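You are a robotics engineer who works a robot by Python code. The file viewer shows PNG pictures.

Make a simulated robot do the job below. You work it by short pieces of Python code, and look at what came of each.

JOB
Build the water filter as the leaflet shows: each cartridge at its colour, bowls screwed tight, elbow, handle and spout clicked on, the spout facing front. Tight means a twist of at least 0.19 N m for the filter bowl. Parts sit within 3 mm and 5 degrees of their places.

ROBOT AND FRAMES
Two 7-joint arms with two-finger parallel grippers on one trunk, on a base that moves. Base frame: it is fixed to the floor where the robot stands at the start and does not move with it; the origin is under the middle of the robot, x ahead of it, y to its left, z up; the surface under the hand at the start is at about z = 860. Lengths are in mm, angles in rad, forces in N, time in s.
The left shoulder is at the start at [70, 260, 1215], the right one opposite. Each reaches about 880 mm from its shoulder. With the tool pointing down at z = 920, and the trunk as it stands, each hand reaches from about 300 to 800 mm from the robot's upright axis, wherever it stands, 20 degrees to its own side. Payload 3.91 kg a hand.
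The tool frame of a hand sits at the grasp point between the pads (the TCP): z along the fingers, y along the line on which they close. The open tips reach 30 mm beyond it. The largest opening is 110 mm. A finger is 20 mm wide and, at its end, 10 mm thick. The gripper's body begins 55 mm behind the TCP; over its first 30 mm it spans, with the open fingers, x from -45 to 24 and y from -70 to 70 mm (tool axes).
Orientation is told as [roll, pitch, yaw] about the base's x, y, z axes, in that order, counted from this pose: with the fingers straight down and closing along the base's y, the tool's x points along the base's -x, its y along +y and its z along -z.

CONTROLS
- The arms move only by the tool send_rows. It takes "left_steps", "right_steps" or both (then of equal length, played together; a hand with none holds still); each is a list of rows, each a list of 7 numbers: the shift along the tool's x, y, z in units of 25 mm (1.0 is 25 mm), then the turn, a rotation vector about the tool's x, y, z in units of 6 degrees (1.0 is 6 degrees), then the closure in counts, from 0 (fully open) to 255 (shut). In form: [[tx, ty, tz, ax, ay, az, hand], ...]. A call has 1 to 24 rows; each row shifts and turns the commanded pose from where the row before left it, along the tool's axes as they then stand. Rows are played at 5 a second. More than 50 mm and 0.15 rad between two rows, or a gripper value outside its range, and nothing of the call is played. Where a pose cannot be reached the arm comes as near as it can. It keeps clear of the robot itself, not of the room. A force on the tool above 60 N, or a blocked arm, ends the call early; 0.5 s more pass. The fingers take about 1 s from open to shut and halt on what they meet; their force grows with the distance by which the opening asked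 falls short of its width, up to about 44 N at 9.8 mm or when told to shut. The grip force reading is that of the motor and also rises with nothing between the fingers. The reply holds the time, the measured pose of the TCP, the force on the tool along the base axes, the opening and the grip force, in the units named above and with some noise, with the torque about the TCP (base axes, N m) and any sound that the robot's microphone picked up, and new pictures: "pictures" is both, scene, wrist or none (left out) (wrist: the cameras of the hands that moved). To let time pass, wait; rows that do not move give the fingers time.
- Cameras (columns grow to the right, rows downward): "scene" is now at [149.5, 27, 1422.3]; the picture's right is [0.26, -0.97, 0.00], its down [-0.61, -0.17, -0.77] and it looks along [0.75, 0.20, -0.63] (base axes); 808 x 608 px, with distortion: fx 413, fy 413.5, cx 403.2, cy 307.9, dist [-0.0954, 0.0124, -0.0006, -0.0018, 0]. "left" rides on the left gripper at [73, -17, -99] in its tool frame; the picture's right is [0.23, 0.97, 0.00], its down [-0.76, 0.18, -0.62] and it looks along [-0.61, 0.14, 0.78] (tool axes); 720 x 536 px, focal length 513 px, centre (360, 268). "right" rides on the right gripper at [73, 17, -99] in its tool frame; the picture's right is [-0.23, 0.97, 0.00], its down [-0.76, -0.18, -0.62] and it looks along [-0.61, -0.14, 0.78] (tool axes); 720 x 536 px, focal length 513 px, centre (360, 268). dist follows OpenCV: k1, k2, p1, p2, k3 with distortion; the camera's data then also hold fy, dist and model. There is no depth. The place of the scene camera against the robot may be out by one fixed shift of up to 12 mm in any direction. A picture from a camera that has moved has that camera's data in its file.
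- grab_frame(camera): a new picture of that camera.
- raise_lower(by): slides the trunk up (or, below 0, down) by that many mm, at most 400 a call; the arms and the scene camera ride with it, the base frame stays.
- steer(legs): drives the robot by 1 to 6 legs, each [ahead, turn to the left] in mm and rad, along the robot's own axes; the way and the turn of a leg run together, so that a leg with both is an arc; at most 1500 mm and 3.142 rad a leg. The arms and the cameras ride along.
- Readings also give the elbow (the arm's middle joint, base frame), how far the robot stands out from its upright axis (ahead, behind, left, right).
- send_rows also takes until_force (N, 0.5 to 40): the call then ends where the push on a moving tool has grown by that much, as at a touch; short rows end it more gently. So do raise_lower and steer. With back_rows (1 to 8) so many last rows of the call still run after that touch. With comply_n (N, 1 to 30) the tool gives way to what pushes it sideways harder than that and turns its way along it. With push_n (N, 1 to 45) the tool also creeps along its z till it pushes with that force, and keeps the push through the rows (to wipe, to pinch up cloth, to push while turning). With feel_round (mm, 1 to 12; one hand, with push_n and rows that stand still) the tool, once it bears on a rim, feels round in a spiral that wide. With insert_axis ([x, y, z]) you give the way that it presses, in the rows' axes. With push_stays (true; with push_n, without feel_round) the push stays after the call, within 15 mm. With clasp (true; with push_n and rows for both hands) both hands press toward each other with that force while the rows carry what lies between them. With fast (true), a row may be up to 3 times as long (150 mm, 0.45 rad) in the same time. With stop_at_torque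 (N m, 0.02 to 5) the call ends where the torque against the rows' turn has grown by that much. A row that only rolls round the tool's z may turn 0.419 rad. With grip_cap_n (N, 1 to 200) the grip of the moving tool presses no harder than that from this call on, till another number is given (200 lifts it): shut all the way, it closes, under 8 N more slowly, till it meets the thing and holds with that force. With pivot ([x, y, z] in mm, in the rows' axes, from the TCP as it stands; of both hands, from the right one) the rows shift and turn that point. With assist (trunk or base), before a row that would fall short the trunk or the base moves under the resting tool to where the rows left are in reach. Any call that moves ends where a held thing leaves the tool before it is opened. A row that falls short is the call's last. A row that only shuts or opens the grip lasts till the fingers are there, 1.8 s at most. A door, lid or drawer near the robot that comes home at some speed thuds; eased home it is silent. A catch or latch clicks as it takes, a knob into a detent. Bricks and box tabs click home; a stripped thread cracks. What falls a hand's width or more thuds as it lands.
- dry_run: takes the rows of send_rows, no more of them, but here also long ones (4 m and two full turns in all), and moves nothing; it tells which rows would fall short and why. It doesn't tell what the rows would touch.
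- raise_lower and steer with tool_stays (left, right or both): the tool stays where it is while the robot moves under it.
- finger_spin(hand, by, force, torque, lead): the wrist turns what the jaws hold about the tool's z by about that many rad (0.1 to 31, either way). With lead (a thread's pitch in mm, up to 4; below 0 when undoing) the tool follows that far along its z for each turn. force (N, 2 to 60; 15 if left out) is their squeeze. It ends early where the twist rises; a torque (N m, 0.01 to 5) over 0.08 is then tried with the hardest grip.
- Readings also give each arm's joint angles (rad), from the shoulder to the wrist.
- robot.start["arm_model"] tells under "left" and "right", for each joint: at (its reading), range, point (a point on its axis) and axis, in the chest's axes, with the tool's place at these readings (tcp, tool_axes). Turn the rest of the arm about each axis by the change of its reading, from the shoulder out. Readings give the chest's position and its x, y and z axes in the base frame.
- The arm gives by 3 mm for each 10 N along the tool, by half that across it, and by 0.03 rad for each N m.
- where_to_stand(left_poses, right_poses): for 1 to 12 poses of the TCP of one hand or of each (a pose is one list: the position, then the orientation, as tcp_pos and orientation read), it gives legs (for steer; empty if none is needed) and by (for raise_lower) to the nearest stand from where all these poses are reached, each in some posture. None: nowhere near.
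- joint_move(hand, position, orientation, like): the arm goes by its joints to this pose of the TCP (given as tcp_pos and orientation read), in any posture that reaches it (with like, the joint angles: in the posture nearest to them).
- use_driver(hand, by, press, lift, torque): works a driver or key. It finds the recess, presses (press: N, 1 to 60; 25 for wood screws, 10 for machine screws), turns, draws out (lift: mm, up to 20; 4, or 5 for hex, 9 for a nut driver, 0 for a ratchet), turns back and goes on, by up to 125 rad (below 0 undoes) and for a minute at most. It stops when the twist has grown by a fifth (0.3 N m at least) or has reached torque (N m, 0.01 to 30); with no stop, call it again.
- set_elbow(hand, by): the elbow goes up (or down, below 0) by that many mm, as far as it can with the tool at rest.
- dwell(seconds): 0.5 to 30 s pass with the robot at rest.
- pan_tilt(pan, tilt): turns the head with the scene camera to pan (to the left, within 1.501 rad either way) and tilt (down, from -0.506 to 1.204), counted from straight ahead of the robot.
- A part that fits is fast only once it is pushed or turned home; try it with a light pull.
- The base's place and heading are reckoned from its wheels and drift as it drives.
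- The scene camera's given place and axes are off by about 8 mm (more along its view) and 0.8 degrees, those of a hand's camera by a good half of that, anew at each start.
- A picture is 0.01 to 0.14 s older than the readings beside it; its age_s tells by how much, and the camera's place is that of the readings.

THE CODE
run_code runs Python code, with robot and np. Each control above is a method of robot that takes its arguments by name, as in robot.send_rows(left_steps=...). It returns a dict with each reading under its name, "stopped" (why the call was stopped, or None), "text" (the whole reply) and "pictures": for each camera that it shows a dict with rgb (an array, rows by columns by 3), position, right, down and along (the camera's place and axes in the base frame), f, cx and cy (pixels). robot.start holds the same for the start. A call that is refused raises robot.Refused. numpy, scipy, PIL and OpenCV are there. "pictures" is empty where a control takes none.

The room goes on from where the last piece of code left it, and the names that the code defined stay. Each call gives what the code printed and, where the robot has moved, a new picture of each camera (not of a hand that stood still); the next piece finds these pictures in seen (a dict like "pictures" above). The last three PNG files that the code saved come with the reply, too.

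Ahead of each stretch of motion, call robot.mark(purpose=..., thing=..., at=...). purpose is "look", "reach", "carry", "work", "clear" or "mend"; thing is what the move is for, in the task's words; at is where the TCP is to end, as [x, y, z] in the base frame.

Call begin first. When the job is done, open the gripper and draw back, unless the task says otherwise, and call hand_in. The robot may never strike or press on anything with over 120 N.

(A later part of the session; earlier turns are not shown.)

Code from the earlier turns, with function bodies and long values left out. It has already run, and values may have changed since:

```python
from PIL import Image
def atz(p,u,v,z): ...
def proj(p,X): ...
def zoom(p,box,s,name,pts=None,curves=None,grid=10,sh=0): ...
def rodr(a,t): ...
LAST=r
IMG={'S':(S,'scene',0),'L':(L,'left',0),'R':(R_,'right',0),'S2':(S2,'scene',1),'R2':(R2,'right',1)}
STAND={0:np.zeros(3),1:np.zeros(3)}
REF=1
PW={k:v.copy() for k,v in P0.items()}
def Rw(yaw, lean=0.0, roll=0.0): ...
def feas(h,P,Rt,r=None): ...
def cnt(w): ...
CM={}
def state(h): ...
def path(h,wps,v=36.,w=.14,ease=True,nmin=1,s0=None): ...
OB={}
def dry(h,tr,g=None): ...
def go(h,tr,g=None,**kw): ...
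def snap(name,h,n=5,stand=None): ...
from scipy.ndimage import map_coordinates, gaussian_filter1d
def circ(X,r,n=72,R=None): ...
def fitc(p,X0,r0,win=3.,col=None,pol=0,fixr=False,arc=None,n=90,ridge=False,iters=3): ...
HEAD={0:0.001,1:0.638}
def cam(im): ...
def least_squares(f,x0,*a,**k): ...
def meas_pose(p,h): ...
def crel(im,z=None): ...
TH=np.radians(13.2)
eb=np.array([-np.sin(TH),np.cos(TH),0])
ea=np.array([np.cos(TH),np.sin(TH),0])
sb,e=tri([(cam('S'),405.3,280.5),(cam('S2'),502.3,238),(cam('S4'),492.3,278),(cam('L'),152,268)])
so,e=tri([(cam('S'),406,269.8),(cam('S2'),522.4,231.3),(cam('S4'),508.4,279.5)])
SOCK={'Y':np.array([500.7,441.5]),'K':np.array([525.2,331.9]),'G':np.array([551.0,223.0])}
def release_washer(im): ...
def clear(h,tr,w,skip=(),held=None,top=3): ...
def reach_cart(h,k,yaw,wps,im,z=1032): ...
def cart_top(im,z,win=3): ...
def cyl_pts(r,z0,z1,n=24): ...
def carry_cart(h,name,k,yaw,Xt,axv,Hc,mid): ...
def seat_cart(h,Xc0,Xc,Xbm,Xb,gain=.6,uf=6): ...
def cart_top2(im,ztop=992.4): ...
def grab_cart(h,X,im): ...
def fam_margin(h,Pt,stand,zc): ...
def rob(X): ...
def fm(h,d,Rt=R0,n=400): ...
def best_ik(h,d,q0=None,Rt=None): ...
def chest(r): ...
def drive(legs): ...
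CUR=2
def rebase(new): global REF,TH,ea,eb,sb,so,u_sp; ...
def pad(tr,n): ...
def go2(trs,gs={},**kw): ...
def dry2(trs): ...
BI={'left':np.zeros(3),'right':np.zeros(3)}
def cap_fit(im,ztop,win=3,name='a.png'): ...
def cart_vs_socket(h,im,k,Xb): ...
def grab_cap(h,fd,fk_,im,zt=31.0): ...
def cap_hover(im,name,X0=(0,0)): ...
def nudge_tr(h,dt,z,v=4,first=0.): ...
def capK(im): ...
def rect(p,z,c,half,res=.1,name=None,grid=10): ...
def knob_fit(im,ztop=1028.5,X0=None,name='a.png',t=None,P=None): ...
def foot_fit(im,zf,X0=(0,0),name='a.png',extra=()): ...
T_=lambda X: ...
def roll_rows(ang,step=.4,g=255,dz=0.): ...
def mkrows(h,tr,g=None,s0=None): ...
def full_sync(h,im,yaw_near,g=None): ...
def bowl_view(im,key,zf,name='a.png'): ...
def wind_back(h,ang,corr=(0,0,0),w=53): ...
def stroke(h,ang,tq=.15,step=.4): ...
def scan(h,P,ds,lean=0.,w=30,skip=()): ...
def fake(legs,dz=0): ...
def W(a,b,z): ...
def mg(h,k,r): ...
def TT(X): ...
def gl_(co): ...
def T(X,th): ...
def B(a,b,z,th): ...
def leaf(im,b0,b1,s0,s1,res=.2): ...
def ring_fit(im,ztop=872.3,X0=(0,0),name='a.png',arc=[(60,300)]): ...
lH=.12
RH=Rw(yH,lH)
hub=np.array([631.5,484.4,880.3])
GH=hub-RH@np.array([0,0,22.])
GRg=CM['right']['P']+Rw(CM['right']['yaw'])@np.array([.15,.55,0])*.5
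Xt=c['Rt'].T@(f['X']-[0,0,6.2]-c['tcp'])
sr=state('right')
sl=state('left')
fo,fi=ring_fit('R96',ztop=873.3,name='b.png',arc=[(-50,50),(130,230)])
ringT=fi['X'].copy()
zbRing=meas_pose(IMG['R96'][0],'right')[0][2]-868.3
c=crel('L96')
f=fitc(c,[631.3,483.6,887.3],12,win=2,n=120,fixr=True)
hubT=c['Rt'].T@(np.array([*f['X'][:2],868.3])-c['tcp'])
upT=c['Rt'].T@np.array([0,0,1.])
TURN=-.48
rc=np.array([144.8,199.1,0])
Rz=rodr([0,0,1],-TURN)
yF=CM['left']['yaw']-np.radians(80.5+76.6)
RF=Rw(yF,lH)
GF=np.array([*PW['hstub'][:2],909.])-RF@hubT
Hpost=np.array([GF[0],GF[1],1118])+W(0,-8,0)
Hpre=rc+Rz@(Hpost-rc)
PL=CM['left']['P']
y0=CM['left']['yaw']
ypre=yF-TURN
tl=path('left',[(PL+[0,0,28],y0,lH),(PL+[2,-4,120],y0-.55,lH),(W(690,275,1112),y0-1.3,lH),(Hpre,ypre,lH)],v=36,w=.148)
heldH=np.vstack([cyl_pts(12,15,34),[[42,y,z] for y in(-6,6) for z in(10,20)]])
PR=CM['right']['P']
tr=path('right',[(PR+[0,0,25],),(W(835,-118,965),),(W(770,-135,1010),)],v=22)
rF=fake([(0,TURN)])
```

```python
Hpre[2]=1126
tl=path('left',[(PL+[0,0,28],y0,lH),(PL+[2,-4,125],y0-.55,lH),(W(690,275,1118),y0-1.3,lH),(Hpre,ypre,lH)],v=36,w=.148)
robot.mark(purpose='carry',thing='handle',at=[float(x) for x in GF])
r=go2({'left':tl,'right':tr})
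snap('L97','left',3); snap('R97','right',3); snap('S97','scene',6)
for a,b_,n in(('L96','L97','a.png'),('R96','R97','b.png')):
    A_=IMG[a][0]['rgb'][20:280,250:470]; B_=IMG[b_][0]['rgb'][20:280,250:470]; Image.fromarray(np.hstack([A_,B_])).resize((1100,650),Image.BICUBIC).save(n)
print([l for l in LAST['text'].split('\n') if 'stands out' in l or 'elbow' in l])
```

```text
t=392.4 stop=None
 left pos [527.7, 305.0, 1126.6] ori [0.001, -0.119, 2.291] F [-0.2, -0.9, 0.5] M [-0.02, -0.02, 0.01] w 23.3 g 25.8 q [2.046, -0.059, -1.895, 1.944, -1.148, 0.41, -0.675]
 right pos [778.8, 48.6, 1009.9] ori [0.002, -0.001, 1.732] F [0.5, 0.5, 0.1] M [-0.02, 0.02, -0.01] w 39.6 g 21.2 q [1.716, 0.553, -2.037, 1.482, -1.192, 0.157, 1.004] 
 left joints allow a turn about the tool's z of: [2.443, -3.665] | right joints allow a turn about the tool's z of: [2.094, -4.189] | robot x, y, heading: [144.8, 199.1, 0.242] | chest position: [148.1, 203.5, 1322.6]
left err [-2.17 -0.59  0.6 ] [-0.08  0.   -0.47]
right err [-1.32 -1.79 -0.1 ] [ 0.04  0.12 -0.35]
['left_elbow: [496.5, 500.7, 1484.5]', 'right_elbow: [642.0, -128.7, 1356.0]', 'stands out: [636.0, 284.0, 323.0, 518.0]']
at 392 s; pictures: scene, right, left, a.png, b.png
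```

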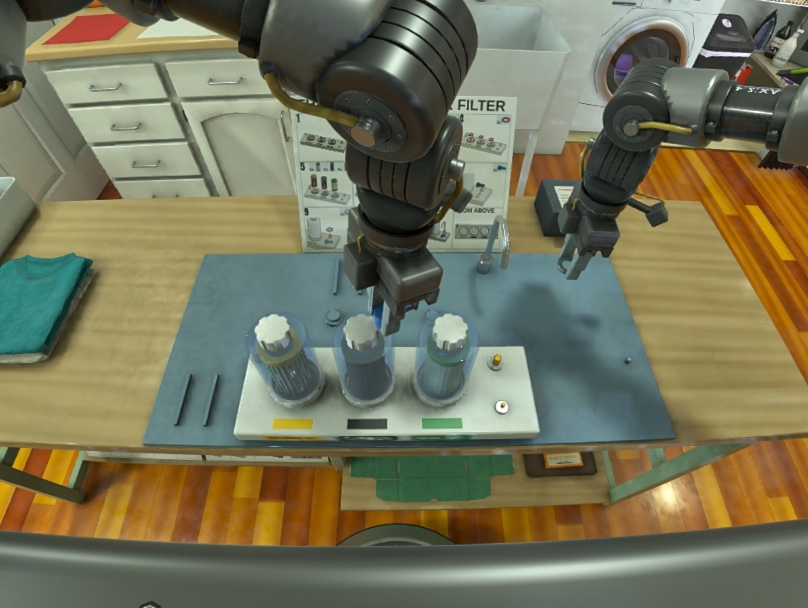

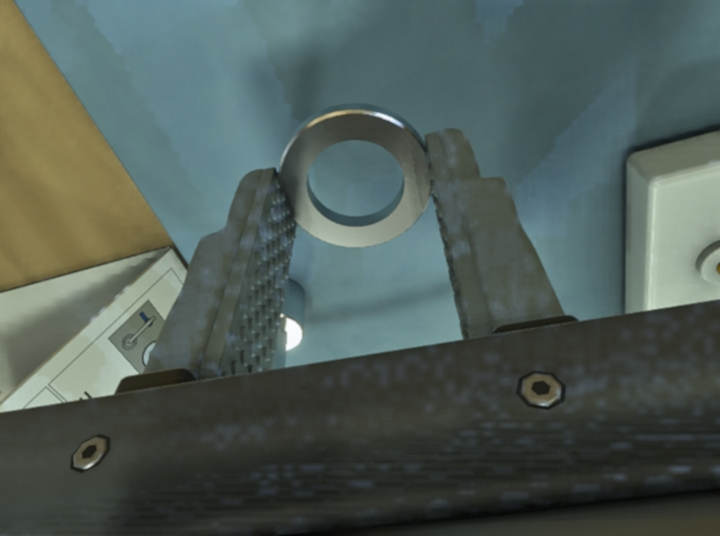

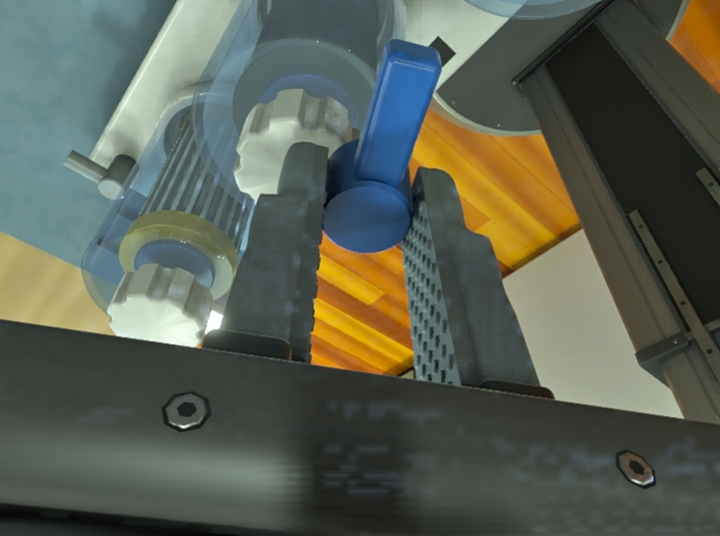

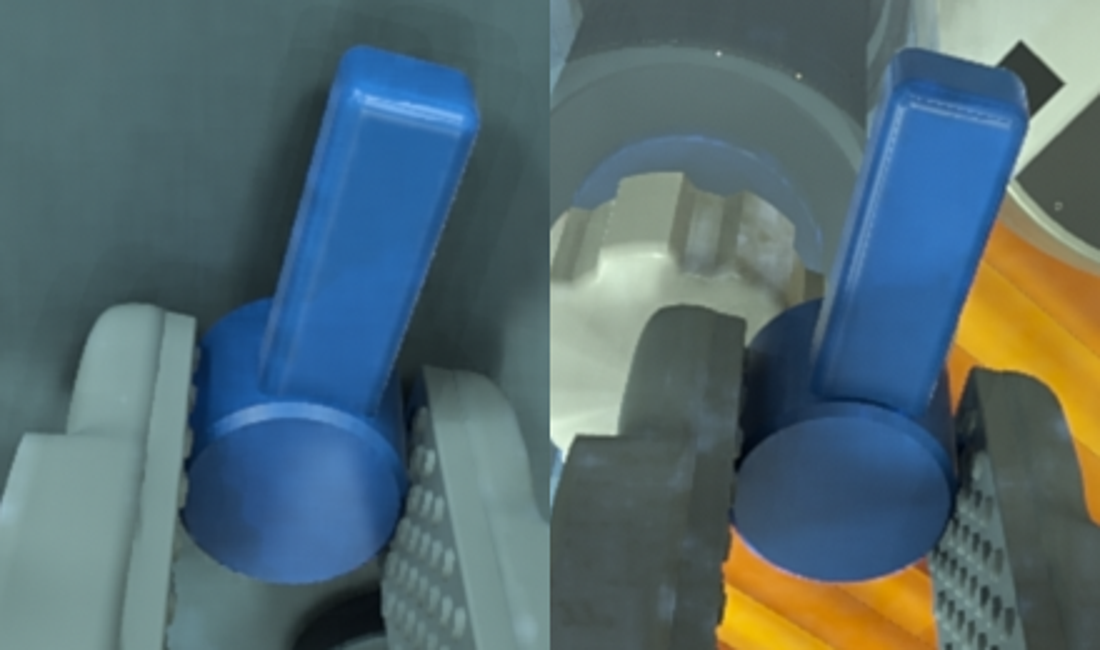

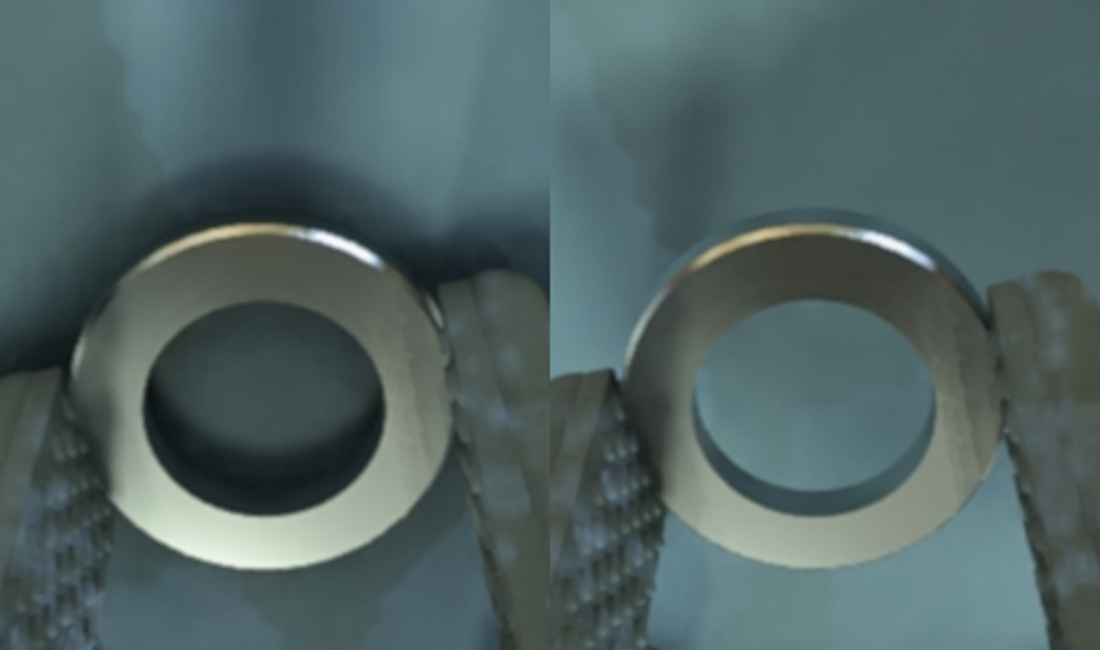

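```python
print(STAND,HEAD,CUR,REF)
r,h1=drive([[0,TURN]]); print(h1)
CUR=3; STAND[3]=STAND[2].copy(); HEAD[3]=h1
snap('S98','scene',8); snap('L98','left',4); snap('R98','right',4)
s=cam('S98'); pts=proj(s,[PW['sstub'],PW['hstub']]+[[*SOCK[k],1068] for k in 'YKG'])
zoom(s,(100,200,560,520),2.6,'a.png',pts=pts,grid=40,sh=.6); print(pts)
```

```text
{0: array([ 6.91,  1.33, -0.01]), 1: array([ 2.47, -0.34,  0.01]), 2: array([0., 0., 0.])} {0: 0.001, 1: 0.638, 2: np.float64(0.235156034590071)} 2 2
t=394.3 stop=None
 left pos [533.9, 125.3, 1126.9] ori [0.005, -0.118, 1.83] F [0.8, -0.8, -0.3] M [0.01, 0.03, 0.05] w 23.3 g 26.2 q [2.044, -0.058, -1.895, 1.946, -1.148, 0.41, -0.675]
 right pos [644.0, -214.7, 1010.3] ori [0.002, 0.001, 1.268] F [-0.2, 0.1, -0.1] M [-0.04, -0.03, 0.02] w 39.6 g 21.5 q [1.716, 0.553, -2.035, 1.485, -1.194, 0.155, 1.005] 
 robot x, y, heading: [144.9, 204.2, -0.227] | chest position: [147.9, 202.8, 1321.6]
resync left [-0.86  1.56  0.61] [-0.18  0.25 -0.31]
resync right [-0.72  1.32  0.43] [-0.02  0.13 -0.39]
-0.2280730573540857
[[366.74 342.39]
 [386.88 382.61]
 [118.08 409.81]
 [212.8  372.08]
 [301.64 335.72]]
at 394 s; pictures: scene, right, left, a.png
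```

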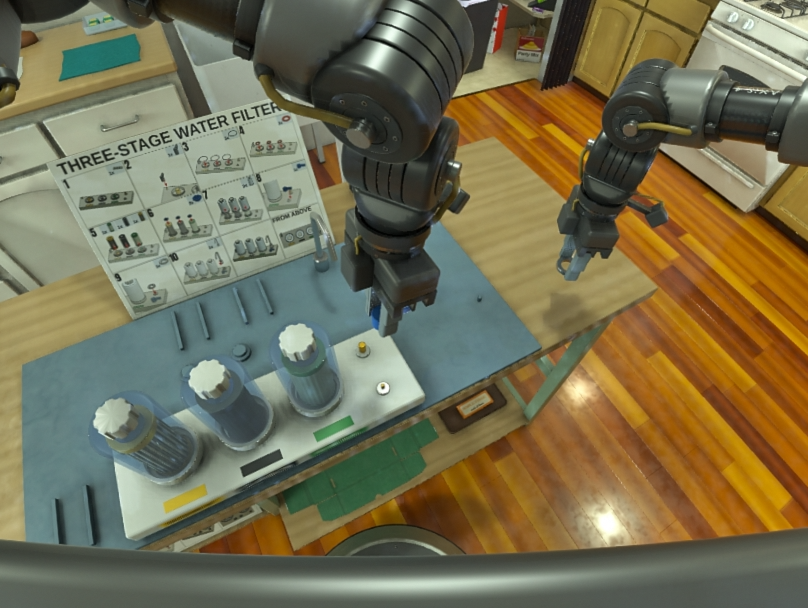

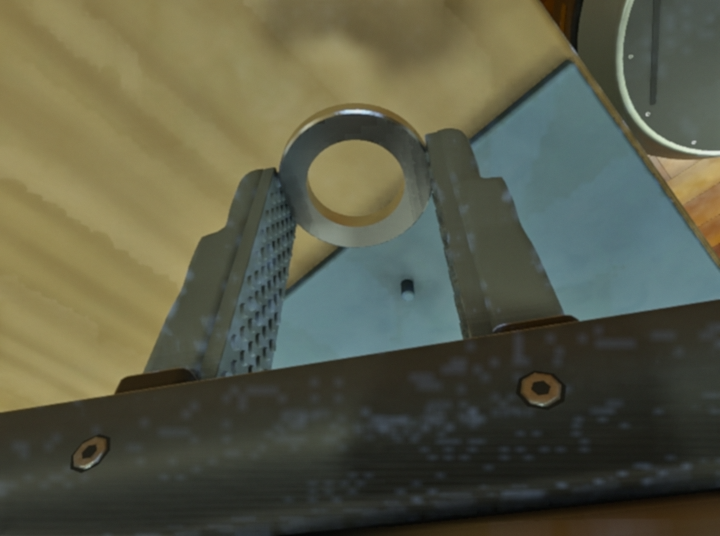

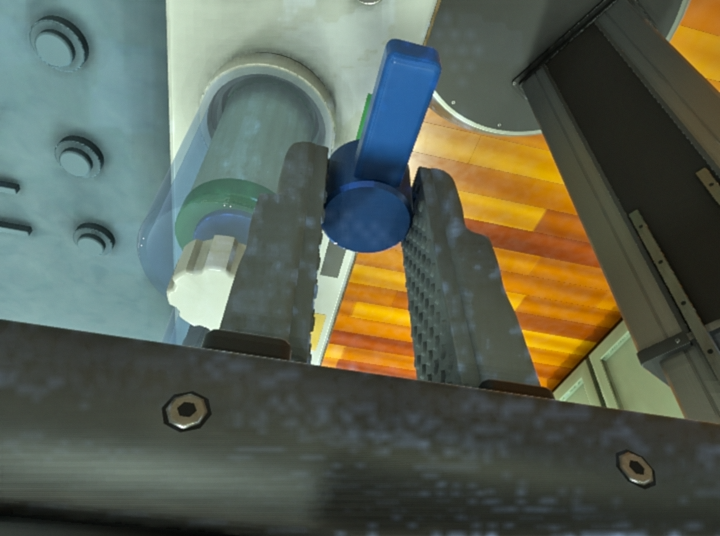

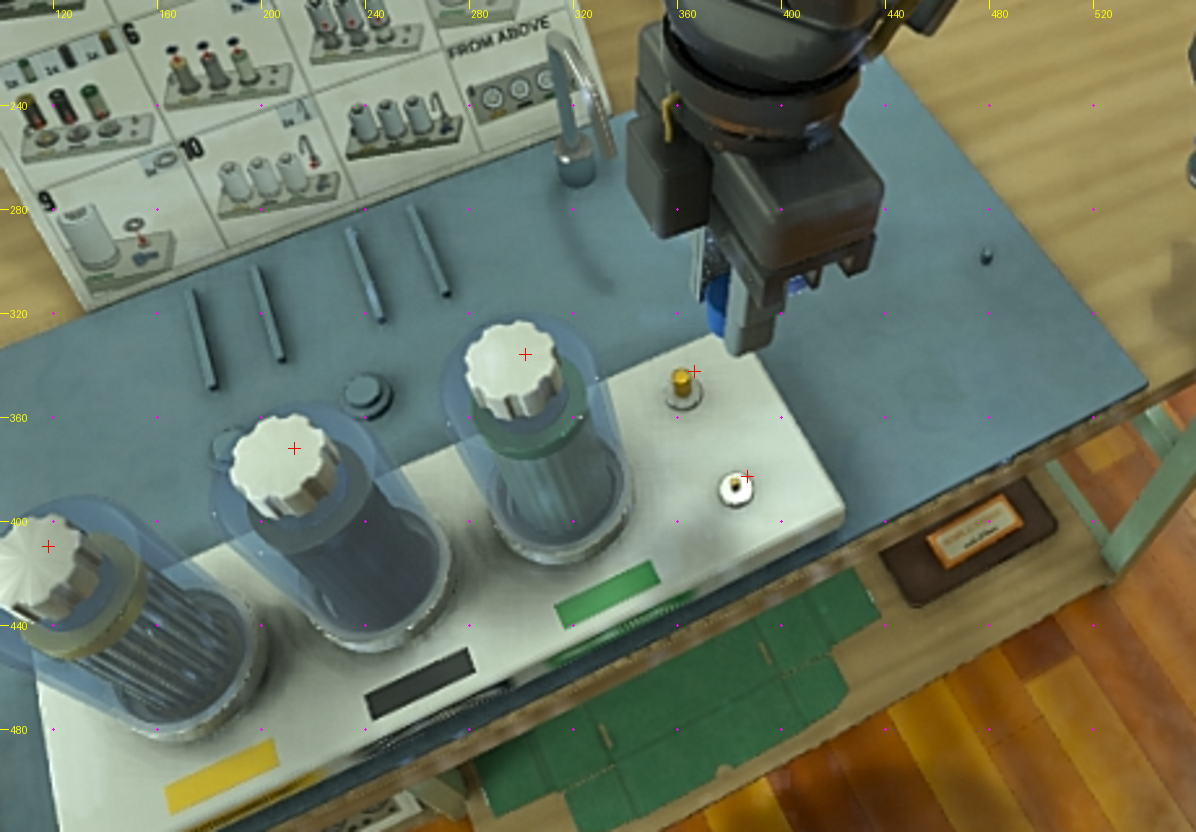

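```python
def patch(c,X,z,ha,hb,res=.25):
    a=np.arange(-ha,ha,res); b=np.arange(-hb,hb,res); A_,B_=np.meshgrid(a,b,indexing='ij')
    pts=np.array([X[0],X[1],z])+A_.reshape(-1,1)*ea+B_.reshape(-1,1)*eb; uv=proj(c,pts)
    return np.stack([map_coordinates(c['rgb'][...,k].astype(float),[uv[:,1],uv[:,0]],order=3) for k in range(3)],-1).reshape(*A_.shape,3),pts.reshape(*A_.shape,3)
from scipy.ndimage import label as ndlabel, binary_fill_holes
def label_c(c,X):
    im,pts=patch(c,X,905,22,45); v=im[...,2]; m=v<(np.percentile(v,85)+np.percentile(v,8))/2
    lb,n=ndlabel(m); k=lb[im.shape[0]//2,im.shape[1]//2]; m=binary_fill_holes(lb==k); return pts[m].mean(0),m.sum()/16
s2=cam('S97'); s3=cam('S98'); A2=[];A3=[]
for k,uv2,uv3 in(('Y',(293,424),(184,498)),('K',(367,424),(261,463)),('G',(442,424),(333,428))):
    p2,n2=label_c(s2,atz(s2,*uv2,905)); p3,n3=label_c(s3,atz(s3,*uv3,905)); print(k,p2,n2,p3,n3,p3-p2); A2.append(p2);A3.append(p3)
for k,uv2,uv3 in(('h',(502,407),(382.5,388)),('s',(495.5,364),(362.3,350.5))):
    f2=fitc(s2,atz(s2,*uv2,908),11.5,win=3,n=60); f3=fitc(s3,atz(s3,*uv3,908),11.5,win=3,n=60); print(k,f2['X'],f2['r'],f2['inl'],f3['X'],f3['r'],f3['inl'],f3['X']-f2['X']); A2.append(f2['X']);A3.append(f3['X'])
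A2=np.array(A2)[:,:2];A3=np.array(A3)[:,:2]
def fr(x): return ((A3@rodr([0,0,1],x[2])[:2,:2].T+x[:2])-A2).ravel()
o=least_squares(fr,[0,0,0]); print(o.x[:2],np.degrees(o.x[2]),o.fun.round(1)); STAND[3]=o.x.copy()
print(PW['hstub'],PW['sstub'])
c=cam('L98'); zoom(c,(0,0,460,340),2.5,'a.png',curves=[proj(c,circ([*SOCK['G'],908],43)),proj(c,circ([*SOCK['G'],1068],21.5)),proj(c,circ([*PW['hstub'][:2],908],11.5))]+[proj(c,circ([*PW[k][:2],880],10,20)) for k in('o1','o2','o3','w1','w2','w3')],grid=40)
```

```text
Y [435.99 428.89 905.  ] 936.375 [430.73 434.87 905.  ] 973.5625 [-5.26  5.97  0.  ]
K [461.79 321.21 905.  ] 954.8125 [458.19 327.24 905.  ] 950.125 [-3.6   6.03  0.  ]
G [488.37 212.23 905.  ] 955.0 [486.33 218.02 905.  ] 950.625 [-2.05  5.79  0.  ]
h [533.14 125.89 908.  ] 9.421787857796934 52 [531.97 133.27 908.  ] 9.300942900246364 49 [-1.17  7.38  0.  ]
s [601.75 143.4  908.  ] 10.90508956116449 38 [603.19 152.45 908.  ] 13.385085590614581 41 [1.45 9.05 0.  ]
[-2.42  2.38] -1.0482116975905533 [ 0.2  0.4 -0.1 -0.  -0.6 -0.8 -1.2  0.   1.7  0.4]
[532.93 126.05 920.59] [605.4  143.26 928.77]
at 394 s; pictures: a.png
```

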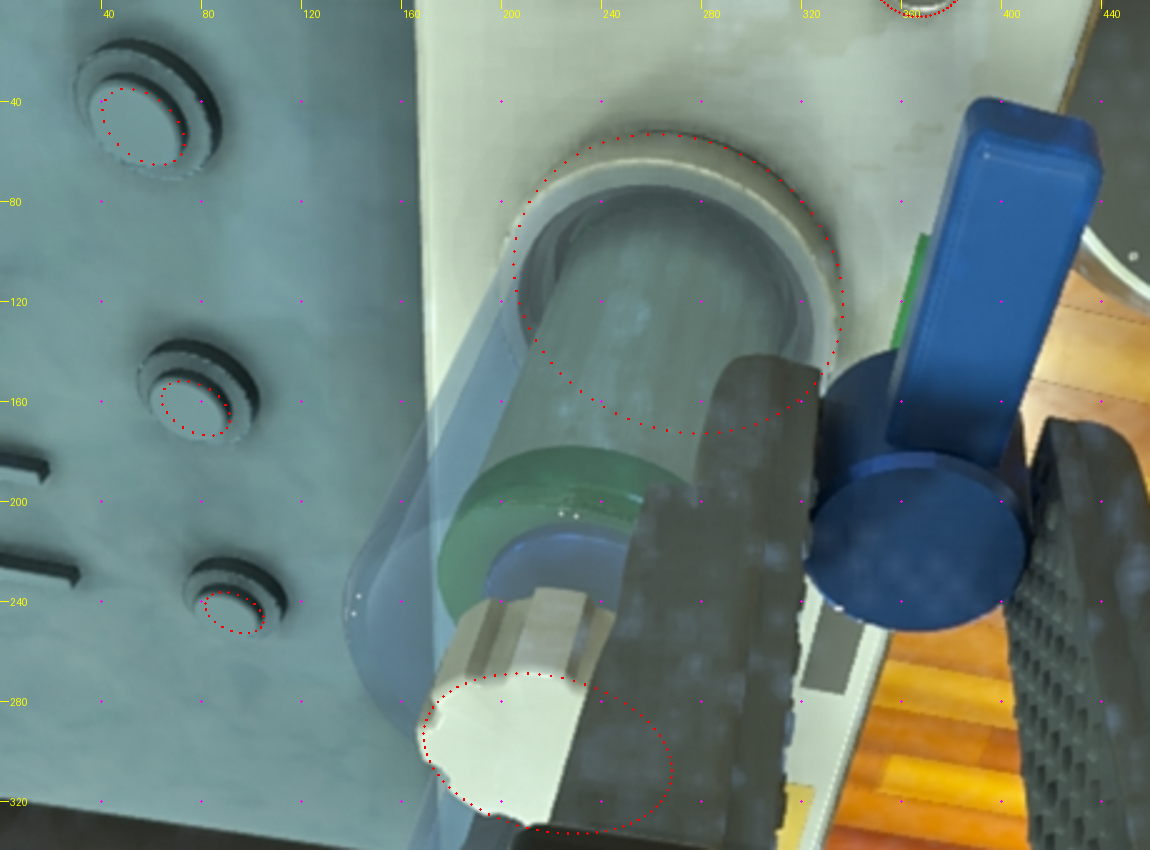

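```python
A2=A2[:4];A3=A3[:4]; o=least_squares(fr,[0,0,0]); print(o.x[:2],np.degrees(o.x[2]),o.fun.round(1)); STAND[3]=o.x.copy()
rebase(3); print(TH,PW['hstub'],PW['sstub'],SOCK,STAND[3],sb,so)
rowaz=np.degrees(np.arctan2(*(SOCK['G']-SOCK['Y'])[::-1])); print('row azimuth',rowaz,CM['left'])
P,Rt=meas_pose(IMG['L98'][0],'left'); lev_now=np.degrees(np.arctan2(Rt[1,0],Rt[0,0]))-.5; print('lever now',lev_now)
yF=CM['left']['yaw']+np.radians(rowaz-lev_now); RF=Rw(yF,lH)
GF=np.array([*PW['hstub'][:2],909.])-RF@hubT; print(GF,yF)
H1=np.array([GF[0],GF[1],1008])-BI['left']
tl=path('left',[(H1+W(0,-5,50),yF,lH),(H1,yF,lH)],v=28)
print(clear('left',tl,24,held=heldH,top=4),clear('left',path('left',[(GF,yF,lH)],v=10,s0=tl[-1]),24,held=heldH,top=4,skip=('hstub',))); print(dry('left',tl))
```

```text
[-0.74  0.24] -0.781891182412613 [-0.1  0.3  0.1 -0.   0.1 -0.6 -0.1  0.3]
0.2517081407766009 [531.9  133.08 920.59] [604.13 151.28 928.77] {'Y': array([494.39, 451.54]), 'K': array([521.22, 342.48]), 'G': array([549.34, 234.16])} [0. 0. 0.] [831.62 194.7  902.97] [ 734.04  168.77 1000.67]
row azimuth -75.81421466937013 {'P': array([ 534.19,  125.06, 1126.61]), 'yaw': np.float64(1.830593611126014), 'lean': np.float64(0.12), 'g': np.float64(255.0)}
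lever now -75.56726205979977
[532.63 130.55 942.97] 1.8262834749926191
[('bG', (30, 6)), ('bGk', (38, 6)), ('hstub', (53, 6)), ('sstub', (62, 6))] [('bG', (17, 3)), ('sstub', (36, 8)), ('bGk', (38, 3)), ('pGc', (48, 6))]
every row is in reach
at 394 s; pictures: scene
```

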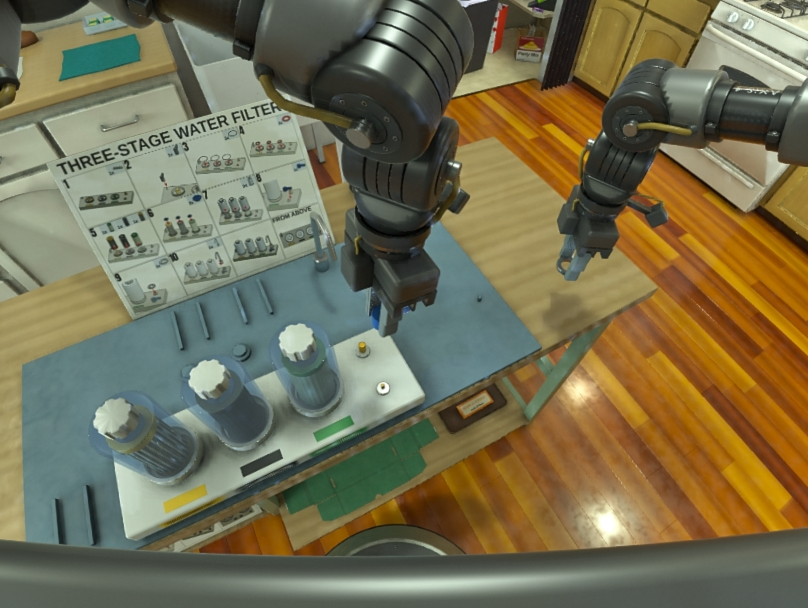

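```python
BI['left']=np.zeros(3); BI['right']=np.zeros(3)
H1=np.array([GF[0],GF[1],1008]); tl=path('left',[(H1+W(0,-4,50),yF,lH),(H1,yF,lH)],v=28)
r=go('left',tl,grip_cap_n=200)
snap('L99','left',8); snap('S99','scene',4)
c=crel('L99'); zoom(c,(310,20,430,130),9,'a.png',curves=[proj(c,circ([*PW['hstub'][:2],908],10,60)),proj(c,circ([*PW['hstub'][:2],920],3.5,20))],grid=20,sh=.5)
uv=proj(c,[PW['sstub']])[0]; zoom(c,(uv[0]-60,max(0,uv[1]-70),uv[0]+70,uv[1]+40),7,'b.png',curves=[proj(c,circ([*PW['sstub'][:2],908],12.5,60)),proj(c,circ(PW['sstub'],6,30))],grid=20,sh=.5)
```

```text
t=396.2 stop=None
 left pos [531.6, 130.6, 1009.6] ori [0.003, -0.118, 1.83] F [0.5, 0.4, 0.0] M [-0.02, 0.06, 0.02] w 23.0 g 42.9 q [1.801, -0.106, -2.051, 1.897, -1.098, 0.155, -0.695] 
 left joints allow a turn about the tool's z of: [2.443, -3.665] | robot x, y, heading: [144.9, 204.2, -0.225] | chest position: [146.5, 200.5, 1321.9]
 cmd [ 532.63  130.55 1008.  ] err [-1.03  0.05  1.6 ] [-0.15  0.14  0.23]
at 396 s; pictures: scene, left, a.png, b.png
```

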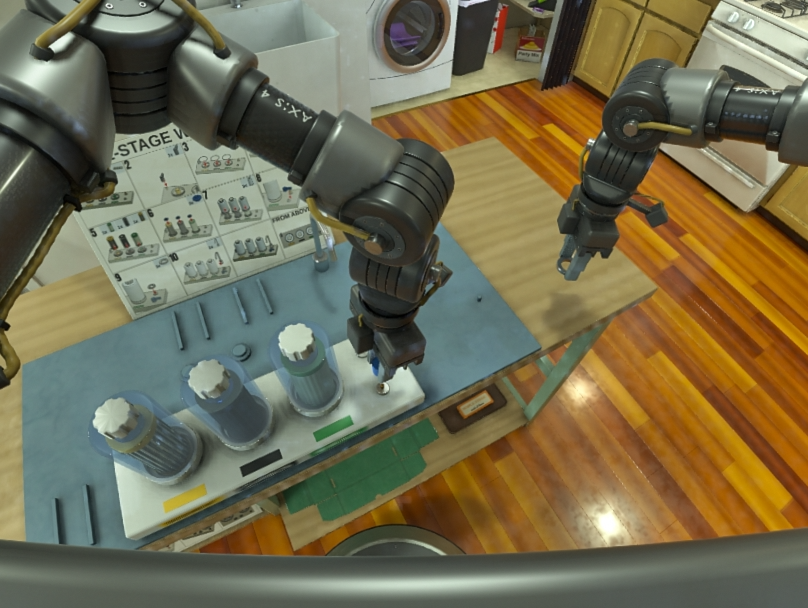

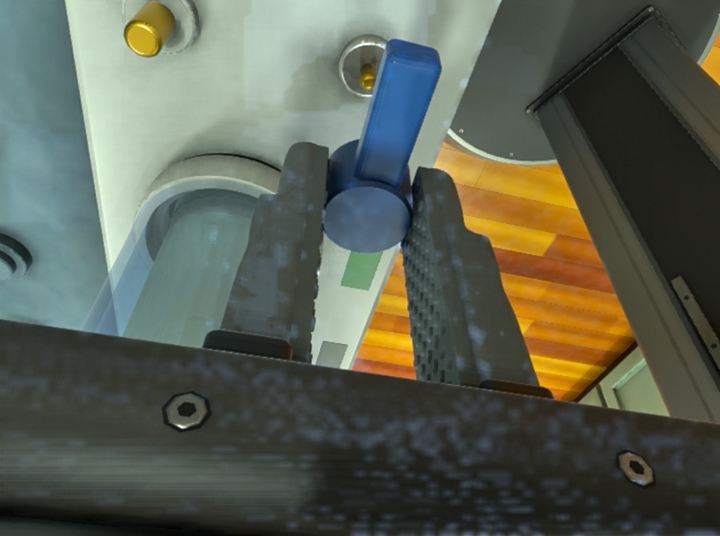

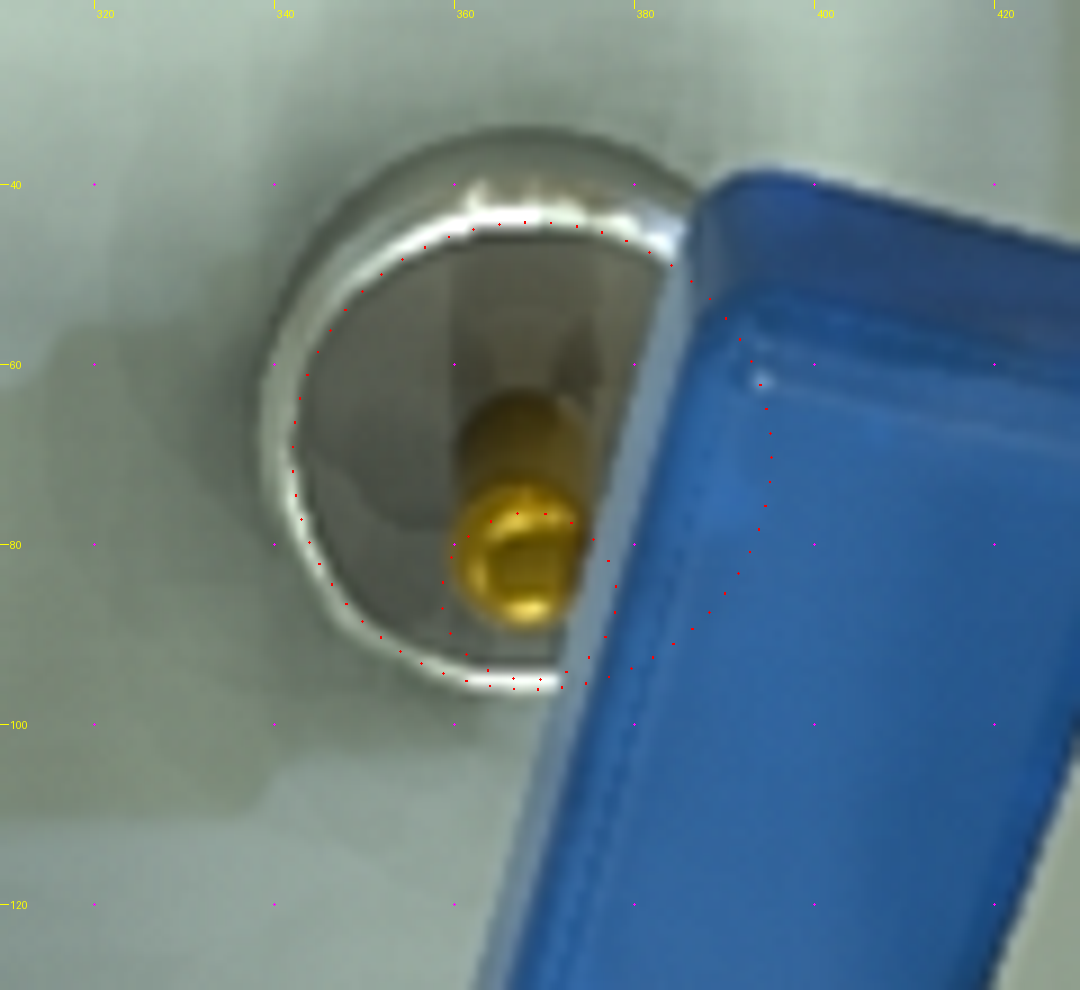

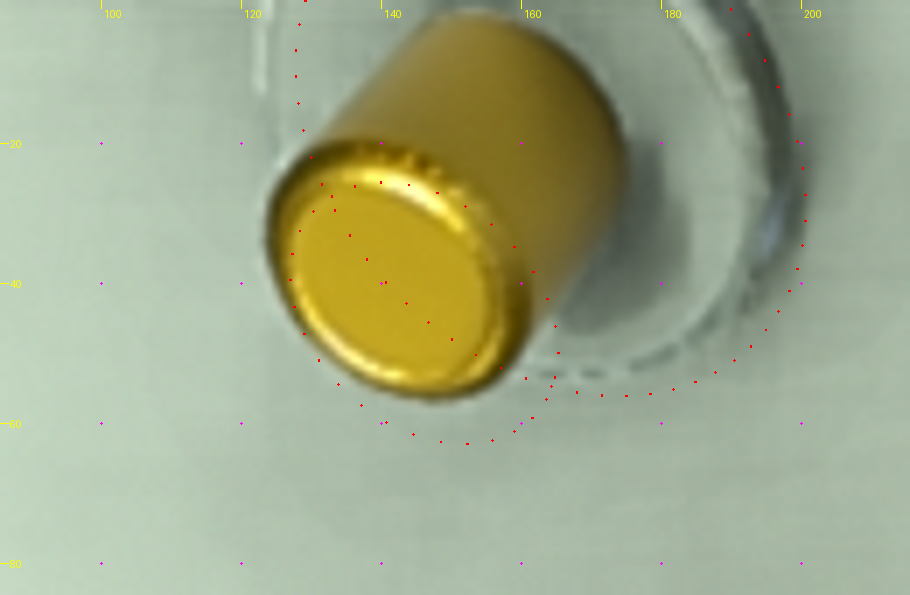

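```python
c=crel('L99'); a0=np.degrees(yF)+180
fb=fitc(c,[*PW['hstub'][:2],905],11,win=2.5,arc=[(a0-25,a0+105)],pol=1,n=180); print('boss foot',fb['X'],fb['r'],fb['inl'])
for z in (910,911,912,913):
    ft=fitc(c,[*fb['X'][:2],z],10.6,win=1.5,arc=[(a0-20,a0+200)],n=120,ridge=None if 0 else False,pol=-1); print(z,ft['X'],ft['r'],ft['inl'])
for z in (919,920,921,922,923): print(z,atz(c,368,81.2,z))
print('pin foot', [atz(c,367.7,70.3,z) for z in (911,912)])
print('sstub top',[atz(c,142.5,38.5,z) for z in (926,928,930)],'base',[atz(c,157,19,z) for z in (908,910,912)])
print('hub bottom',c['tcp']+c['Rt']@hubT,c['zb'])
zoom(c,(325,20,405,110),11,'a.png',curves=[fb['E'],proj(c,circ(fb['X'],fb['r'],60)),proj(c,circ([*fb['X'][:2],912],fb['r'],60)),proj(c,circ([*fb['X'][:2],921],3,20))],grid=20,sh=.5)
```

```text
boss foot [531.33 134.43 905.  ] 10.175431073070024 63
910 [532.19 130.92 910.  ] 11.74647785641034 47
911 [532.95 131.01 911.  ] 11.074674408398256 48
912 [533.22 130.75 912.  ] 10.932889163752614 36
913 [522.69 120.78 913.  ] 24.831351553516882 10
919 [532.61 132.01 919.  ]
920 [532.83 131.59 920.  ]
921 [533.05 131.17 921.  ]
922 [533.27 130.74 922.  ]
923 [533.48 130.32 923.  ]
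pin foot [array([532.97, 131.75, 911.  ]), array([533.17, 131.35, 912.  ])]
sstub top [array([606.18, 151.35, 926.  ]), array([605.77, 150.25, 928.  ]), array([605.36, 149.14, 930.  ])] base [array([606.66, 151.92, 908.  ]), array([606.29, 150.91, 910.  ]), array([605.91, 149.91, 912.  ])]
hub bottom [531.83 132.96 975.07] 1.0440997650599684
at 396 s; pictures: a.png
```

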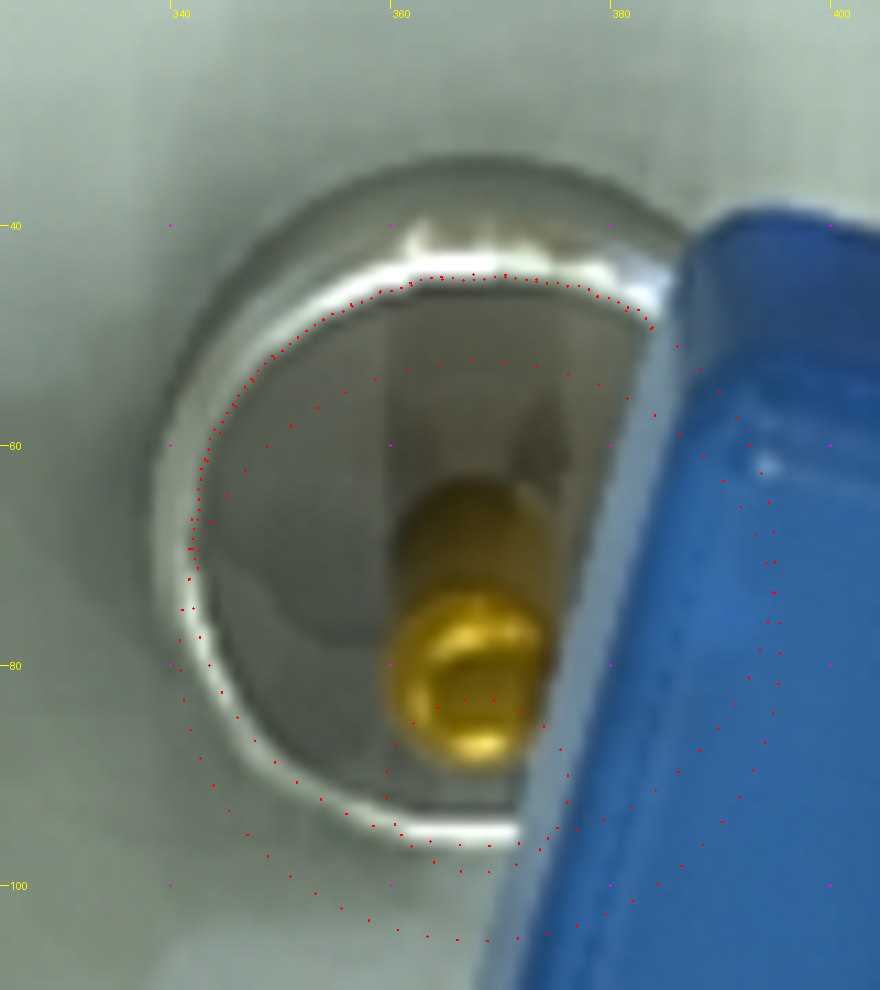

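```python
E=np.array([atz(c,u,v,905) for u,v in((368,33.6),(358,35.0),(350,39.2),(343.5,46.5),(340,54),(378,35.3),(385,39.3))])
o=least_squares(lambda x:np.hypot(E[:,0]-x[0],E[:,1]-x[1])-x[2],[532,132,11]); print(o.x,o.fun.round(2))
o2=least_squares(lambda x:np.hypot(E[:,0]-x[0],E[:,1]-x[1])-11.2,[532,132]); print(o2.x)
for z in (910,911,912,913):
    E2=np.array([atz(c,u,v,z) for u,v in((368,96.8),(358,95.2),(348.5,90.5),(342,82),(338.7,70),(368,41.8),(356,44.5))]); o3=least_squares(lambda x:np.hypot(E2[:,0]-x[0],E2[:,1]-x[1])-x[2],[532,132,11]); print(z,o3.x)
zoom(c,(325,20,405,110),11,'a.png',curves=[proj(c,circ([*o2.x,905],11.2,60)),proj(c,circ([*o2.x,911],11.2,60)),proj(c,circ([*o2.x,920],3,20))],grid=20,sh=.5)
```

```text
[533.19 131.65  10.79] [-0.06  0.01  0.05 -0.03  0.    0.03  0.  ]
[532.84 131.99]
910 [533.03 132.38  10.42]
911 [533.23 131.97  10.36]
912 [533.44 131.57  10.31]
913 [533.64 131.17  10.25]
at 396 s; pictures: a.png
```

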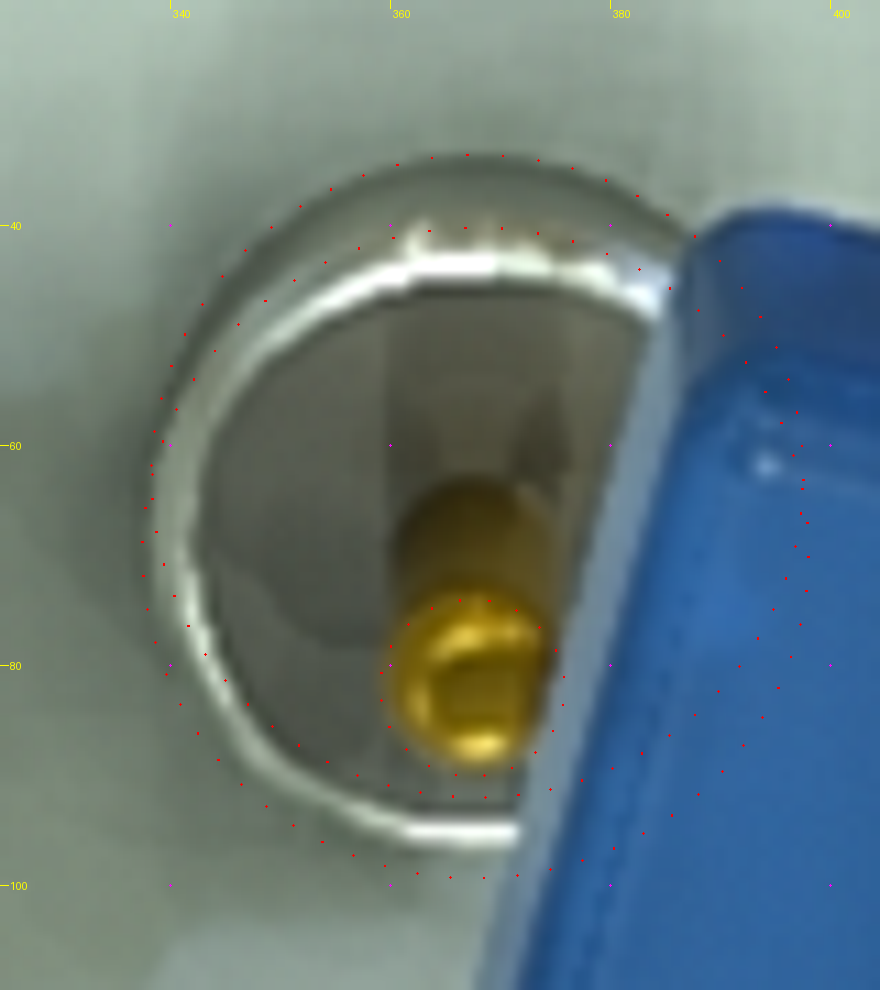

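```python
HS=np.array([533.1,131.7]); d=HS-(c['tcp']+c['Rt']@hubT)[:2]
G=CM['left']['P']+np.array([d[0],d[1],0]); G[2]=924-(c['Rt']@hubT)[2]-.7
r=go('left',path('left',[(G,)],v=13))
snap('L100','left',8); snap('S100','scene',6); c=crel('L100'); Bh=c['tcp']+c['Rt']@hubT; print('hub bottom',Bh,c['zb'])
zoom(c,(300,60,440,200),7,'a.png',curves=[proj(c,circ([*HS,905],10.8,60)),proj(c,circ([*HS,911.5],10.3,60))],grid=20,sh=.5)
uv=proj(c,[PW['sstub']])[0]; zoom(c,(max(0,uv[0]-60),max(0,uv[1]-80),uv[0]+80,uv[1]+40),7,'b.png',curves=[proj(c,circ([605.9,150.3,905],12.5,60)),proj(c,circ([605.8,150.3,928],6,30))],grid=20,sh=.5)
s=cam('S100'); zoom(s,(340,320,440,420),9,'c.png',grid=20,sh=.5)
```

```text
t=397.9 stop=None
 left pos [532.9, 128.1, 957.3] ori [0.003, -0.118, 1.83] F [0.3, 0.6, -0.4] M [0.02, -0.01, 0.0] w 23.0 g 43.4 q [1.705, -0.141, -2.136, 1.82, -1.049, 0.082, -0.737] 
 left joints allow a turn about the tool's z of: [2.443, -3.84] | robot x, y, heading: [144.9, 204.2, -0.225] | chest position: [146.4, 200.4, 1321.4]
 cmd [533.91 129.29 957.28] err [-1.01 -1.19  0.02] [-0.15  0.14  0.23]
hub bottom [533.09 131.73 923.74] 0.43818329149519286
at 398 s; pictures: scene, left, a.png, b.png, c.png
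```

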